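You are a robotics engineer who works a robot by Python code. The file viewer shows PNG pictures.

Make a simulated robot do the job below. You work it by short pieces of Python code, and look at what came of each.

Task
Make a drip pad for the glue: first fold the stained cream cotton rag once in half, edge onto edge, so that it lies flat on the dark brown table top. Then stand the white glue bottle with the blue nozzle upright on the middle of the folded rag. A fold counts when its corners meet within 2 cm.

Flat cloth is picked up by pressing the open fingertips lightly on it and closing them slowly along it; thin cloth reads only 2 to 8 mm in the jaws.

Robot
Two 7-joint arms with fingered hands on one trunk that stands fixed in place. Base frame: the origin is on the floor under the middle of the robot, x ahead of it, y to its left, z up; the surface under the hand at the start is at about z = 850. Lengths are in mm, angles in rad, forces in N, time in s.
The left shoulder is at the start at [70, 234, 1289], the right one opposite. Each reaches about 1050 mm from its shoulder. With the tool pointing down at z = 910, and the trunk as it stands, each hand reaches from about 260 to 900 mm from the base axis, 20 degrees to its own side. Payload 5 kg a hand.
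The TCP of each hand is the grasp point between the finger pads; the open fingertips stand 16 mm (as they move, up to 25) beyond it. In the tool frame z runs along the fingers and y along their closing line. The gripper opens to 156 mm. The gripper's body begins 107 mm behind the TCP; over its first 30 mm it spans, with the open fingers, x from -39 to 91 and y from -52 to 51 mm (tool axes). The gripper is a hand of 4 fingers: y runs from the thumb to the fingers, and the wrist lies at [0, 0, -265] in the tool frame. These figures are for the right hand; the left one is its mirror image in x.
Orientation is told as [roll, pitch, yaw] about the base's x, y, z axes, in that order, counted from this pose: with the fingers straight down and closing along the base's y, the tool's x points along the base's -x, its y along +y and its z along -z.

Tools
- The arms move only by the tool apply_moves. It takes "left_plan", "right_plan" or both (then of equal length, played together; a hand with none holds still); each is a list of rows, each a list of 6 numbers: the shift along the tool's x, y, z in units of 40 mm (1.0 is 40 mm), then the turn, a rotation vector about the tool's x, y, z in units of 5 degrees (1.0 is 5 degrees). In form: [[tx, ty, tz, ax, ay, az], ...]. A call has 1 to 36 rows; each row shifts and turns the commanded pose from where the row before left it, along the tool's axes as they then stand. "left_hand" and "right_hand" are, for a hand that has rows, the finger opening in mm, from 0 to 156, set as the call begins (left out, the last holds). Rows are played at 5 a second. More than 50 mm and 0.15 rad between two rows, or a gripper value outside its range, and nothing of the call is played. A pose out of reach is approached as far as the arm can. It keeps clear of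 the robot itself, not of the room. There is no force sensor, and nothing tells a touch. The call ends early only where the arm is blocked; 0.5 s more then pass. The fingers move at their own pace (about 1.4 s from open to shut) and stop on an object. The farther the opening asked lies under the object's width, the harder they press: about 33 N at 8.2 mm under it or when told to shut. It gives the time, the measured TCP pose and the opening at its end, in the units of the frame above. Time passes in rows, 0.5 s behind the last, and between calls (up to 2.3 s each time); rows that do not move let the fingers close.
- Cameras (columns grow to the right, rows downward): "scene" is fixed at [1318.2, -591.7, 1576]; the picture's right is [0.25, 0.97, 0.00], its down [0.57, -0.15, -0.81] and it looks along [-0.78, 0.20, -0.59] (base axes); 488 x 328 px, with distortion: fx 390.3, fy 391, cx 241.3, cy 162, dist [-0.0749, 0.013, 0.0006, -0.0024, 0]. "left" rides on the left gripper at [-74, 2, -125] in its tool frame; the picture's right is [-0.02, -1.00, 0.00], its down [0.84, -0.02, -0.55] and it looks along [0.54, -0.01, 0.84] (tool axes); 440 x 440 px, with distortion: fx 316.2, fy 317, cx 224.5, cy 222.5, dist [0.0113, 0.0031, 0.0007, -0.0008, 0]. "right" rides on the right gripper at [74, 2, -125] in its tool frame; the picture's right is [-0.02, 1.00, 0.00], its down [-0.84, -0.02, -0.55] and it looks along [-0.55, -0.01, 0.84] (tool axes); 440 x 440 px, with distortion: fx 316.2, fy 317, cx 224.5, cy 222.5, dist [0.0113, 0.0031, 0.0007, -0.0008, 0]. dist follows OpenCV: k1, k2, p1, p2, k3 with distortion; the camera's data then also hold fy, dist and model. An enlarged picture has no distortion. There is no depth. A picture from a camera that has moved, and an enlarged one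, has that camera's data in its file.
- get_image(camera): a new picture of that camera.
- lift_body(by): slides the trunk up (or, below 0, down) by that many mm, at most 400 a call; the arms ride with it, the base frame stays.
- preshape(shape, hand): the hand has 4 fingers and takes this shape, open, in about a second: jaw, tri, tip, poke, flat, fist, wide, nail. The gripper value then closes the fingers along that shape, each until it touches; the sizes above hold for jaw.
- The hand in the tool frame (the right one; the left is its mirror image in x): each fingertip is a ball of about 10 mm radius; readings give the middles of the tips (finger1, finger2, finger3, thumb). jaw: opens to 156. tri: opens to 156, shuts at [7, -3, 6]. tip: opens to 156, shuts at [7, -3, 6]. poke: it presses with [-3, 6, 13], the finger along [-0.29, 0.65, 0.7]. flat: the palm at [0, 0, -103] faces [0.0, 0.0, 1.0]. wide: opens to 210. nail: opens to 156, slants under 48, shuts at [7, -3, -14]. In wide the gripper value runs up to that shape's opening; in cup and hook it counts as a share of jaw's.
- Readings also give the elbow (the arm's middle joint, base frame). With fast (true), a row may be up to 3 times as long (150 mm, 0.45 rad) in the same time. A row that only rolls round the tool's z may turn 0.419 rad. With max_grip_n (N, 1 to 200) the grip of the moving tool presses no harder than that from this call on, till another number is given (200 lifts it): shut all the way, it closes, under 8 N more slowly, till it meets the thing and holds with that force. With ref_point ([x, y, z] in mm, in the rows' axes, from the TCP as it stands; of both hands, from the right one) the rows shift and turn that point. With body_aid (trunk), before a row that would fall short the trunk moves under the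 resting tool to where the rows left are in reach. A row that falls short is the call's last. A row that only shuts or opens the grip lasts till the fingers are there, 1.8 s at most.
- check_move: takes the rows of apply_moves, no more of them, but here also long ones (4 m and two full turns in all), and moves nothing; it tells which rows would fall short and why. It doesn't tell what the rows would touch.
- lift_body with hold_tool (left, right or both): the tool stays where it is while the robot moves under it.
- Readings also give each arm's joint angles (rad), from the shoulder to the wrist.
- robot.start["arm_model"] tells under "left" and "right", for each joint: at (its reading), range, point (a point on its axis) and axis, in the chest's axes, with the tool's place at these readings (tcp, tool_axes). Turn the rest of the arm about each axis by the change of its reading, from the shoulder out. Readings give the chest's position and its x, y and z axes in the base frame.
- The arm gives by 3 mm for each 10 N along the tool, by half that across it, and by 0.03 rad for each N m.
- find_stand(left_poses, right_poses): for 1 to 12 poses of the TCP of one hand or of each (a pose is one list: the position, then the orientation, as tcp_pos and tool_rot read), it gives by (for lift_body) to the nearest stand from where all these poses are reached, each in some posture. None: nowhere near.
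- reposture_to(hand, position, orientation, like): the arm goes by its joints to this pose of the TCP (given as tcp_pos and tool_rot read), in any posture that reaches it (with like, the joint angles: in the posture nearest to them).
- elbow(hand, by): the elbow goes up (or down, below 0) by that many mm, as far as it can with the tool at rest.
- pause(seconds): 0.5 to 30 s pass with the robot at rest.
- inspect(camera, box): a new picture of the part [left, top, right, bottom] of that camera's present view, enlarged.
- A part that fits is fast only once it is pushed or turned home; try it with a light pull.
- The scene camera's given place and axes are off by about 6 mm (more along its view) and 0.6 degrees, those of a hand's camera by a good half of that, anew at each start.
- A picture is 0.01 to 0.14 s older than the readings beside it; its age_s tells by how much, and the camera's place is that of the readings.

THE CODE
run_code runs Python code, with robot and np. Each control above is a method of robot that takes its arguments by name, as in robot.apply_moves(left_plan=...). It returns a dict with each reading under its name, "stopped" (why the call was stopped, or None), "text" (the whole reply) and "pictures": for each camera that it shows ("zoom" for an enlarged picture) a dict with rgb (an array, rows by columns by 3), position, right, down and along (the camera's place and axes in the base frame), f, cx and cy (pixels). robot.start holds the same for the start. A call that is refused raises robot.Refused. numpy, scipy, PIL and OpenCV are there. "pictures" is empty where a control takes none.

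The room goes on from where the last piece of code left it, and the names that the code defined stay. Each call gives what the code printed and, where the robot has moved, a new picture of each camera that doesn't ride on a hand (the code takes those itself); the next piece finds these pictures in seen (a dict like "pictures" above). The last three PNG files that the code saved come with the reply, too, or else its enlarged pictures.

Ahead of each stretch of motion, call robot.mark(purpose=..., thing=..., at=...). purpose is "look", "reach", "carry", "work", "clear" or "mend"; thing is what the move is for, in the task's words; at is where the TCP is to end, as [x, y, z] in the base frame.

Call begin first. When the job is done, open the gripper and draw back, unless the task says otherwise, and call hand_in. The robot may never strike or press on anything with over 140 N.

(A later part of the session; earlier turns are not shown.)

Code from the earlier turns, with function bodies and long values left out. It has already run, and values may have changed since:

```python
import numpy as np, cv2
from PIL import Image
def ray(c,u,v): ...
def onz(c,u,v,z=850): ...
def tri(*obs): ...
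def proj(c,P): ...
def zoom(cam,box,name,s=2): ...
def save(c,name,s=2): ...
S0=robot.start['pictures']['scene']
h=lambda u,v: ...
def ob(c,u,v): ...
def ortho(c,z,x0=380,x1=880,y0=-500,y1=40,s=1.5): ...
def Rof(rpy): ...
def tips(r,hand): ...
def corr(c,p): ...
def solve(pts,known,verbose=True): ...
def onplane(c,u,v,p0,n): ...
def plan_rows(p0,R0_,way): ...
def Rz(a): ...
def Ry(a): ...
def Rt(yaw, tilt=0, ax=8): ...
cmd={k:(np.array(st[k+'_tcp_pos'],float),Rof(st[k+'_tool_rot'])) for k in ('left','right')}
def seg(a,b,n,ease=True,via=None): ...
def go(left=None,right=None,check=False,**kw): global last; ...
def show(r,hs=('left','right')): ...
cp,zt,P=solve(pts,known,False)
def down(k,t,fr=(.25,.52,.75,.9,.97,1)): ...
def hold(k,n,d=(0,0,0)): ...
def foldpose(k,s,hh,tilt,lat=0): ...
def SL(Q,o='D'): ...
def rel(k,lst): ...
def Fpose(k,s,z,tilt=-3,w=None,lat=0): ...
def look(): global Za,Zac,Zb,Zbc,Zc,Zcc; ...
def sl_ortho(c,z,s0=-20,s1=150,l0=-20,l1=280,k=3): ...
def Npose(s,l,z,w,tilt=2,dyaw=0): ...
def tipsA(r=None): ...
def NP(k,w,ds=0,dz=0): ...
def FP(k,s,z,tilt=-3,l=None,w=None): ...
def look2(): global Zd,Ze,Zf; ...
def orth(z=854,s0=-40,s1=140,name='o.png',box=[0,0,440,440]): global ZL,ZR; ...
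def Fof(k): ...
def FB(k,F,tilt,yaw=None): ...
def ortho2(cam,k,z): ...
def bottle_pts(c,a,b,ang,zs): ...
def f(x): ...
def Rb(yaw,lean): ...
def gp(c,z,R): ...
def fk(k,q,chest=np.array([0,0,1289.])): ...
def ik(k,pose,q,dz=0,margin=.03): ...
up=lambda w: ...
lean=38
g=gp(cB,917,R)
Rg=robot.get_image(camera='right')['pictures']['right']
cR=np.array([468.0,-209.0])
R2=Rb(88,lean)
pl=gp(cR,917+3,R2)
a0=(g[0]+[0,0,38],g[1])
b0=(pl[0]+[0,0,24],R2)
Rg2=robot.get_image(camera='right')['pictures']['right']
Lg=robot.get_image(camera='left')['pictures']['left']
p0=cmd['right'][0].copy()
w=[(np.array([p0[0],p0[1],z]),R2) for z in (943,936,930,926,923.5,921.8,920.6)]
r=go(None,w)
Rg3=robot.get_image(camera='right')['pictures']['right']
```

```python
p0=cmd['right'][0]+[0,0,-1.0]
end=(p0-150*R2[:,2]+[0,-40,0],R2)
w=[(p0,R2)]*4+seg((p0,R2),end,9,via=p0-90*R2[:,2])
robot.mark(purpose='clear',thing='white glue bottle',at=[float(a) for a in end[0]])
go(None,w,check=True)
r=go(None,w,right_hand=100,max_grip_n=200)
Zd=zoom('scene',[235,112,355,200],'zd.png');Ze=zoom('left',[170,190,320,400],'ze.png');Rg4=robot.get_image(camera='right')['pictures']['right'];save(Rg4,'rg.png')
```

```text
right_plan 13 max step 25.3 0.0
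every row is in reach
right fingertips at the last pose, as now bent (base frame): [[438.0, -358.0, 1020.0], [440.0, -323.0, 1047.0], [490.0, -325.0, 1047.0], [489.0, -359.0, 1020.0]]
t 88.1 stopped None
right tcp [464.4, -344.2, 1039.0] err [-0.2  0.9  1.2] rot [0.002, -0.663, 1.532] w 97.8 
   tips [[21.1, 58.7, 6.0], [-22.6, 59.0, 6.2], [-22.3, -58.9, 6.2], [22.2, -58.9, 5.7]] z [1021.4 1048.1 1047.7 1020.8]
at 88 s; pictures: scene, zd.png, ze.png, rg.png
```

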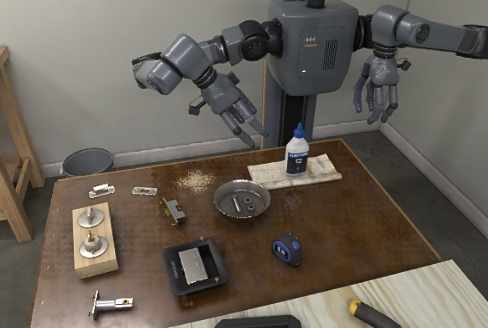

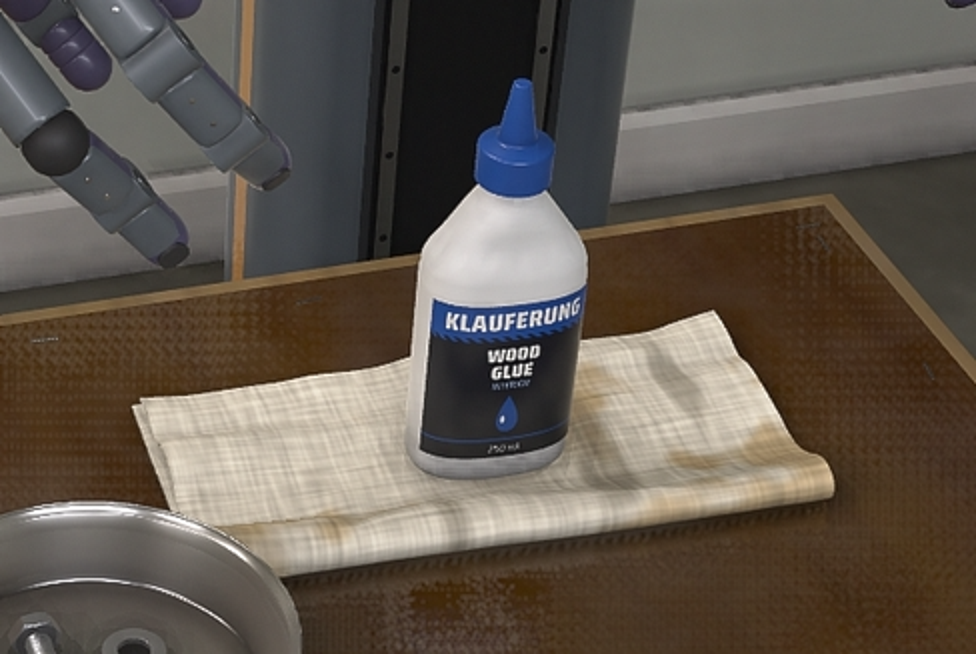

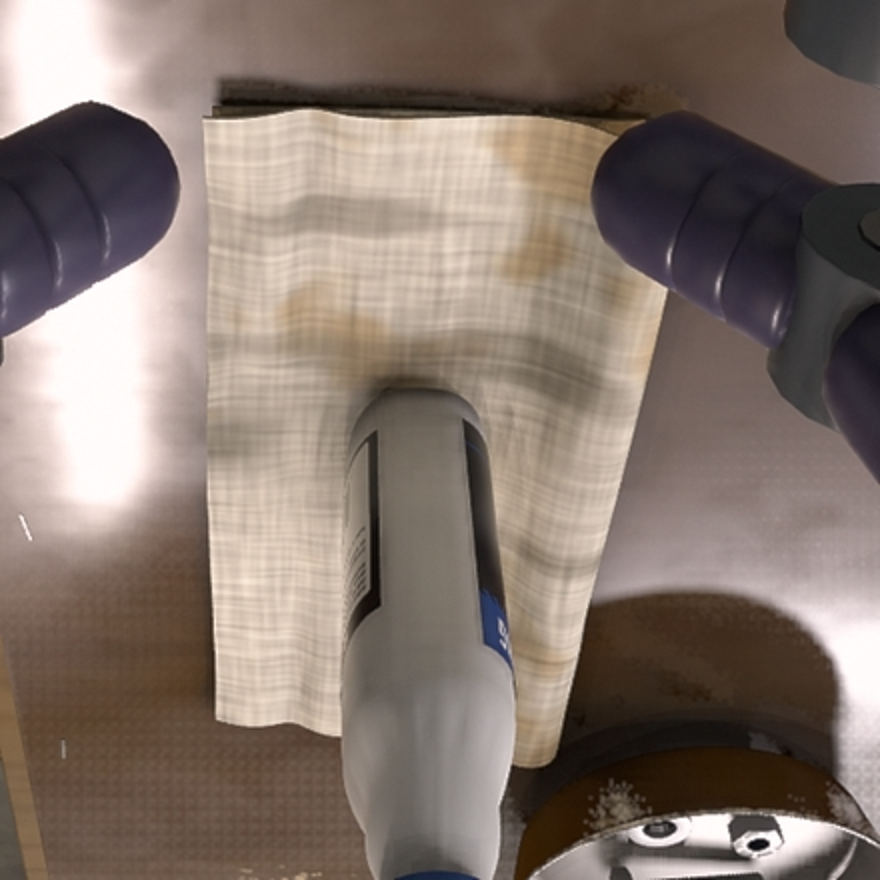

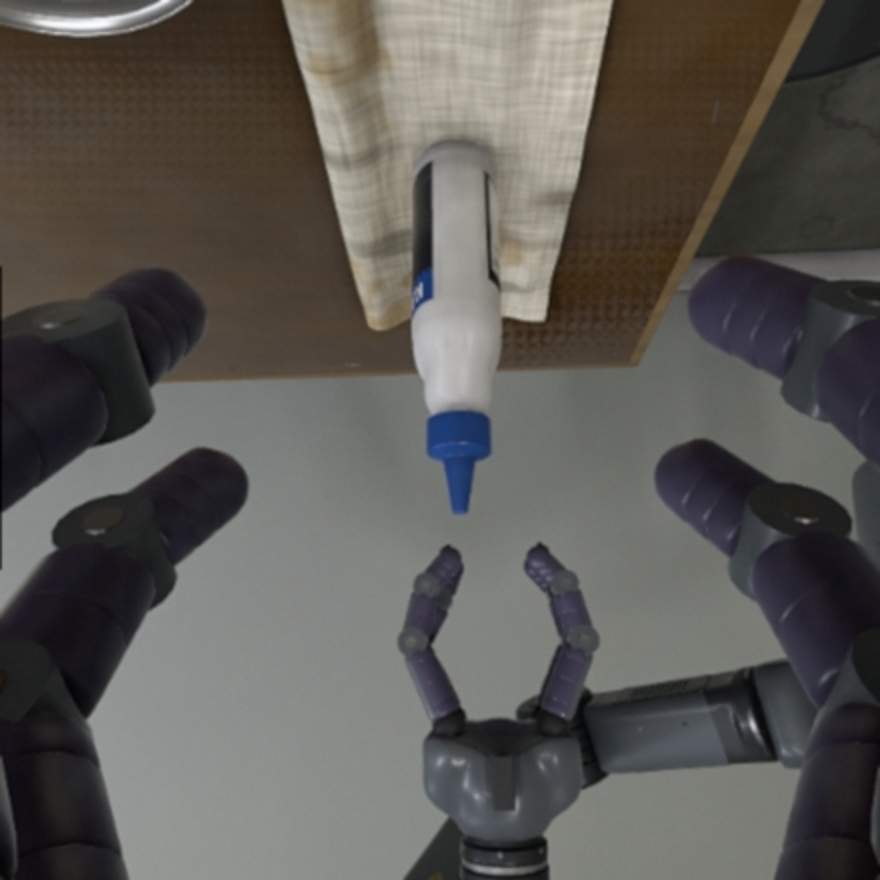

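```python
Zdc=corr(Zd,cp['s']);Zec=corr(Ze,cp['l']);Rgc=corr(Rg4,cp['r'])
print('nozzle',tri(ob(Zdc,522,82),ob(Rgc,460,513)))
Cc=tri(ob(Zdc,715,311),ob(Zec,203,117),ob(Rgc,545,322));Dd=onz(*ob(Zec,212,105),z=852.3);print('C',Cc,'D',Dd.round(1),np.linalg.norm(Cc[0]-Dd).round(1))
print('A',onz(*ob(Zdc,132,406),z=852.3).round(1),'B',onz(*ob(Zdc,141,398),z=856.7).round(1))
print('base front',onz(*ob(Zdc,500,478),z=852).round(1),'base right',onz(*ob(Rgc,452,141),z=852).round(1),'base left',onz(*ob(Zec,413,386),z=852).round(1))
S1=robot.get_image(camera='scene')['pictures']['scene']
a=S0['rgb'].astype(int);b=S1['rgb'].astype(int)
d=np.clip(np.abs(cv2.GaussianBlur(a.astype(np.float32),(3,3),0)-cv2.GaussianBlur(b.astype(np.float32),(3,3),0))*3,0,255).astype(np.uint8)
Image.fromarray(np.vstack([S1['rgb'],d])).resize((976,1312),Image.BICUBIC).save('diff.png')
Zf=zoom('left',[180,200,230,235],'zf.png')
```

```text
nozzle (array([ 468.5, -205.2, 1027.6]), [0.0, 0.0])
C (array([409.5, -76.8, 860.9]), [0.8, 0.2, 0.7]) D [410.8 -78.5 852.3] 8.9
A [ 402.1 -336.   852.3] B [ 403.4 -332.4  856.7]
base front [ 485.5 -204.4  852. ] base right [ 467.8 -233.8  852. ] base left [ 466.3 -174.5  852. ]
at 88 s; pictures: diff.png, zf.png
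```

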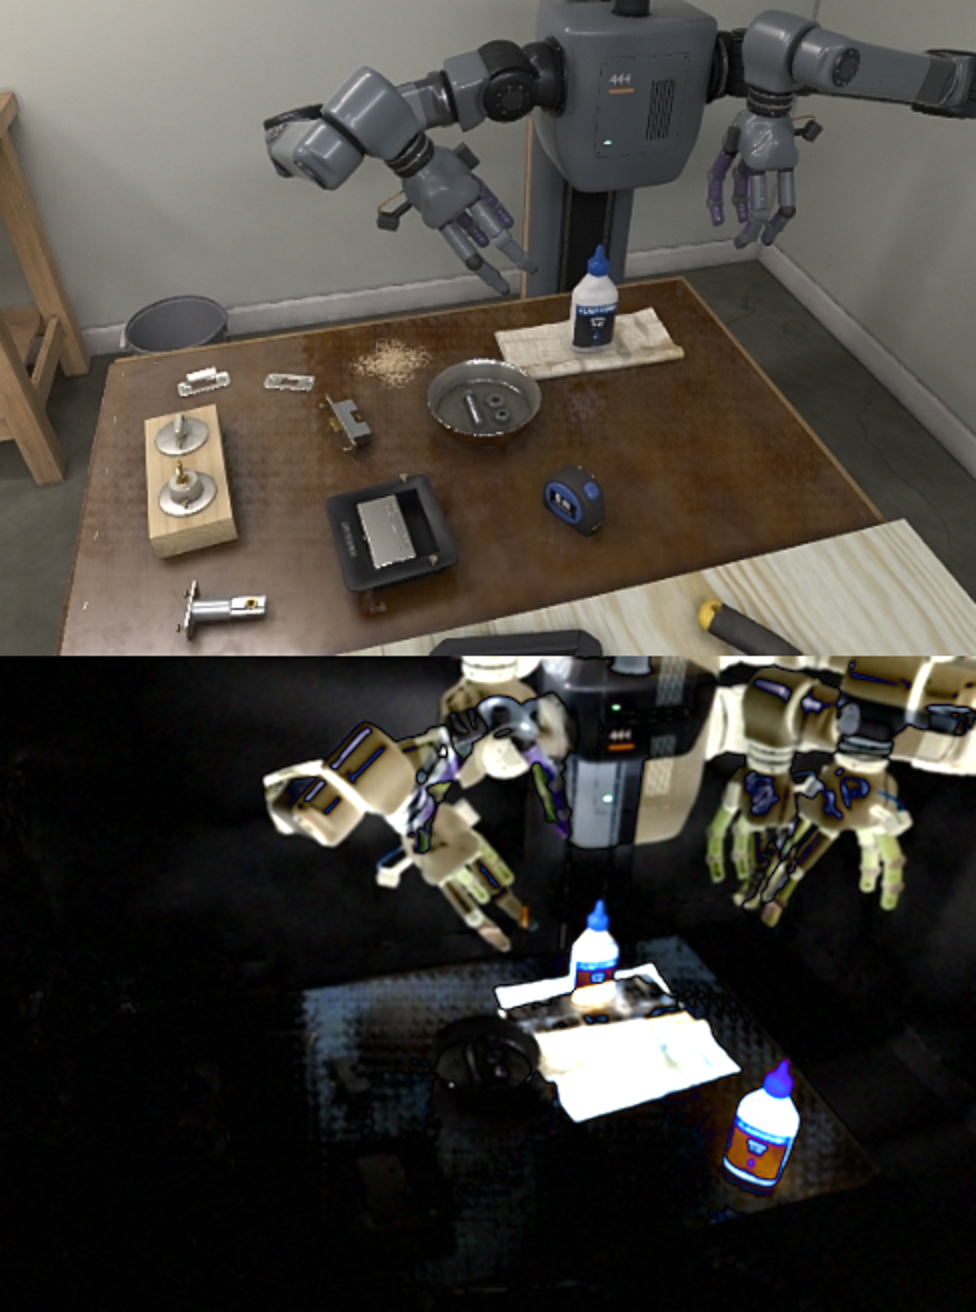

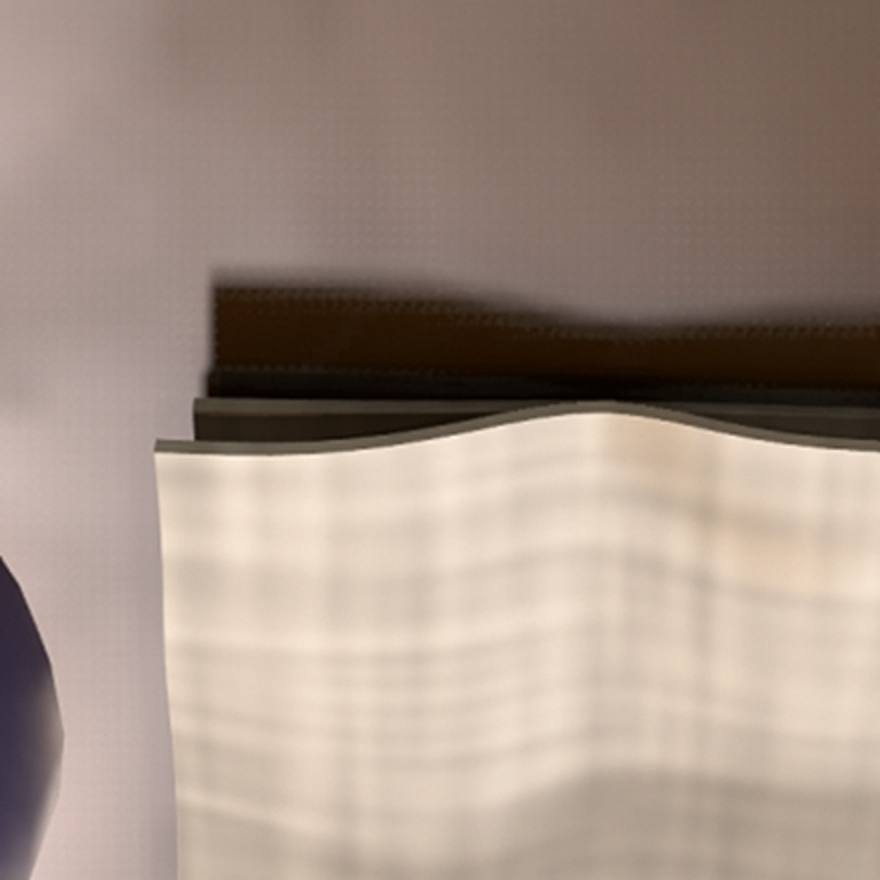

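Request:
hand_in()

```text
Handed in.
```

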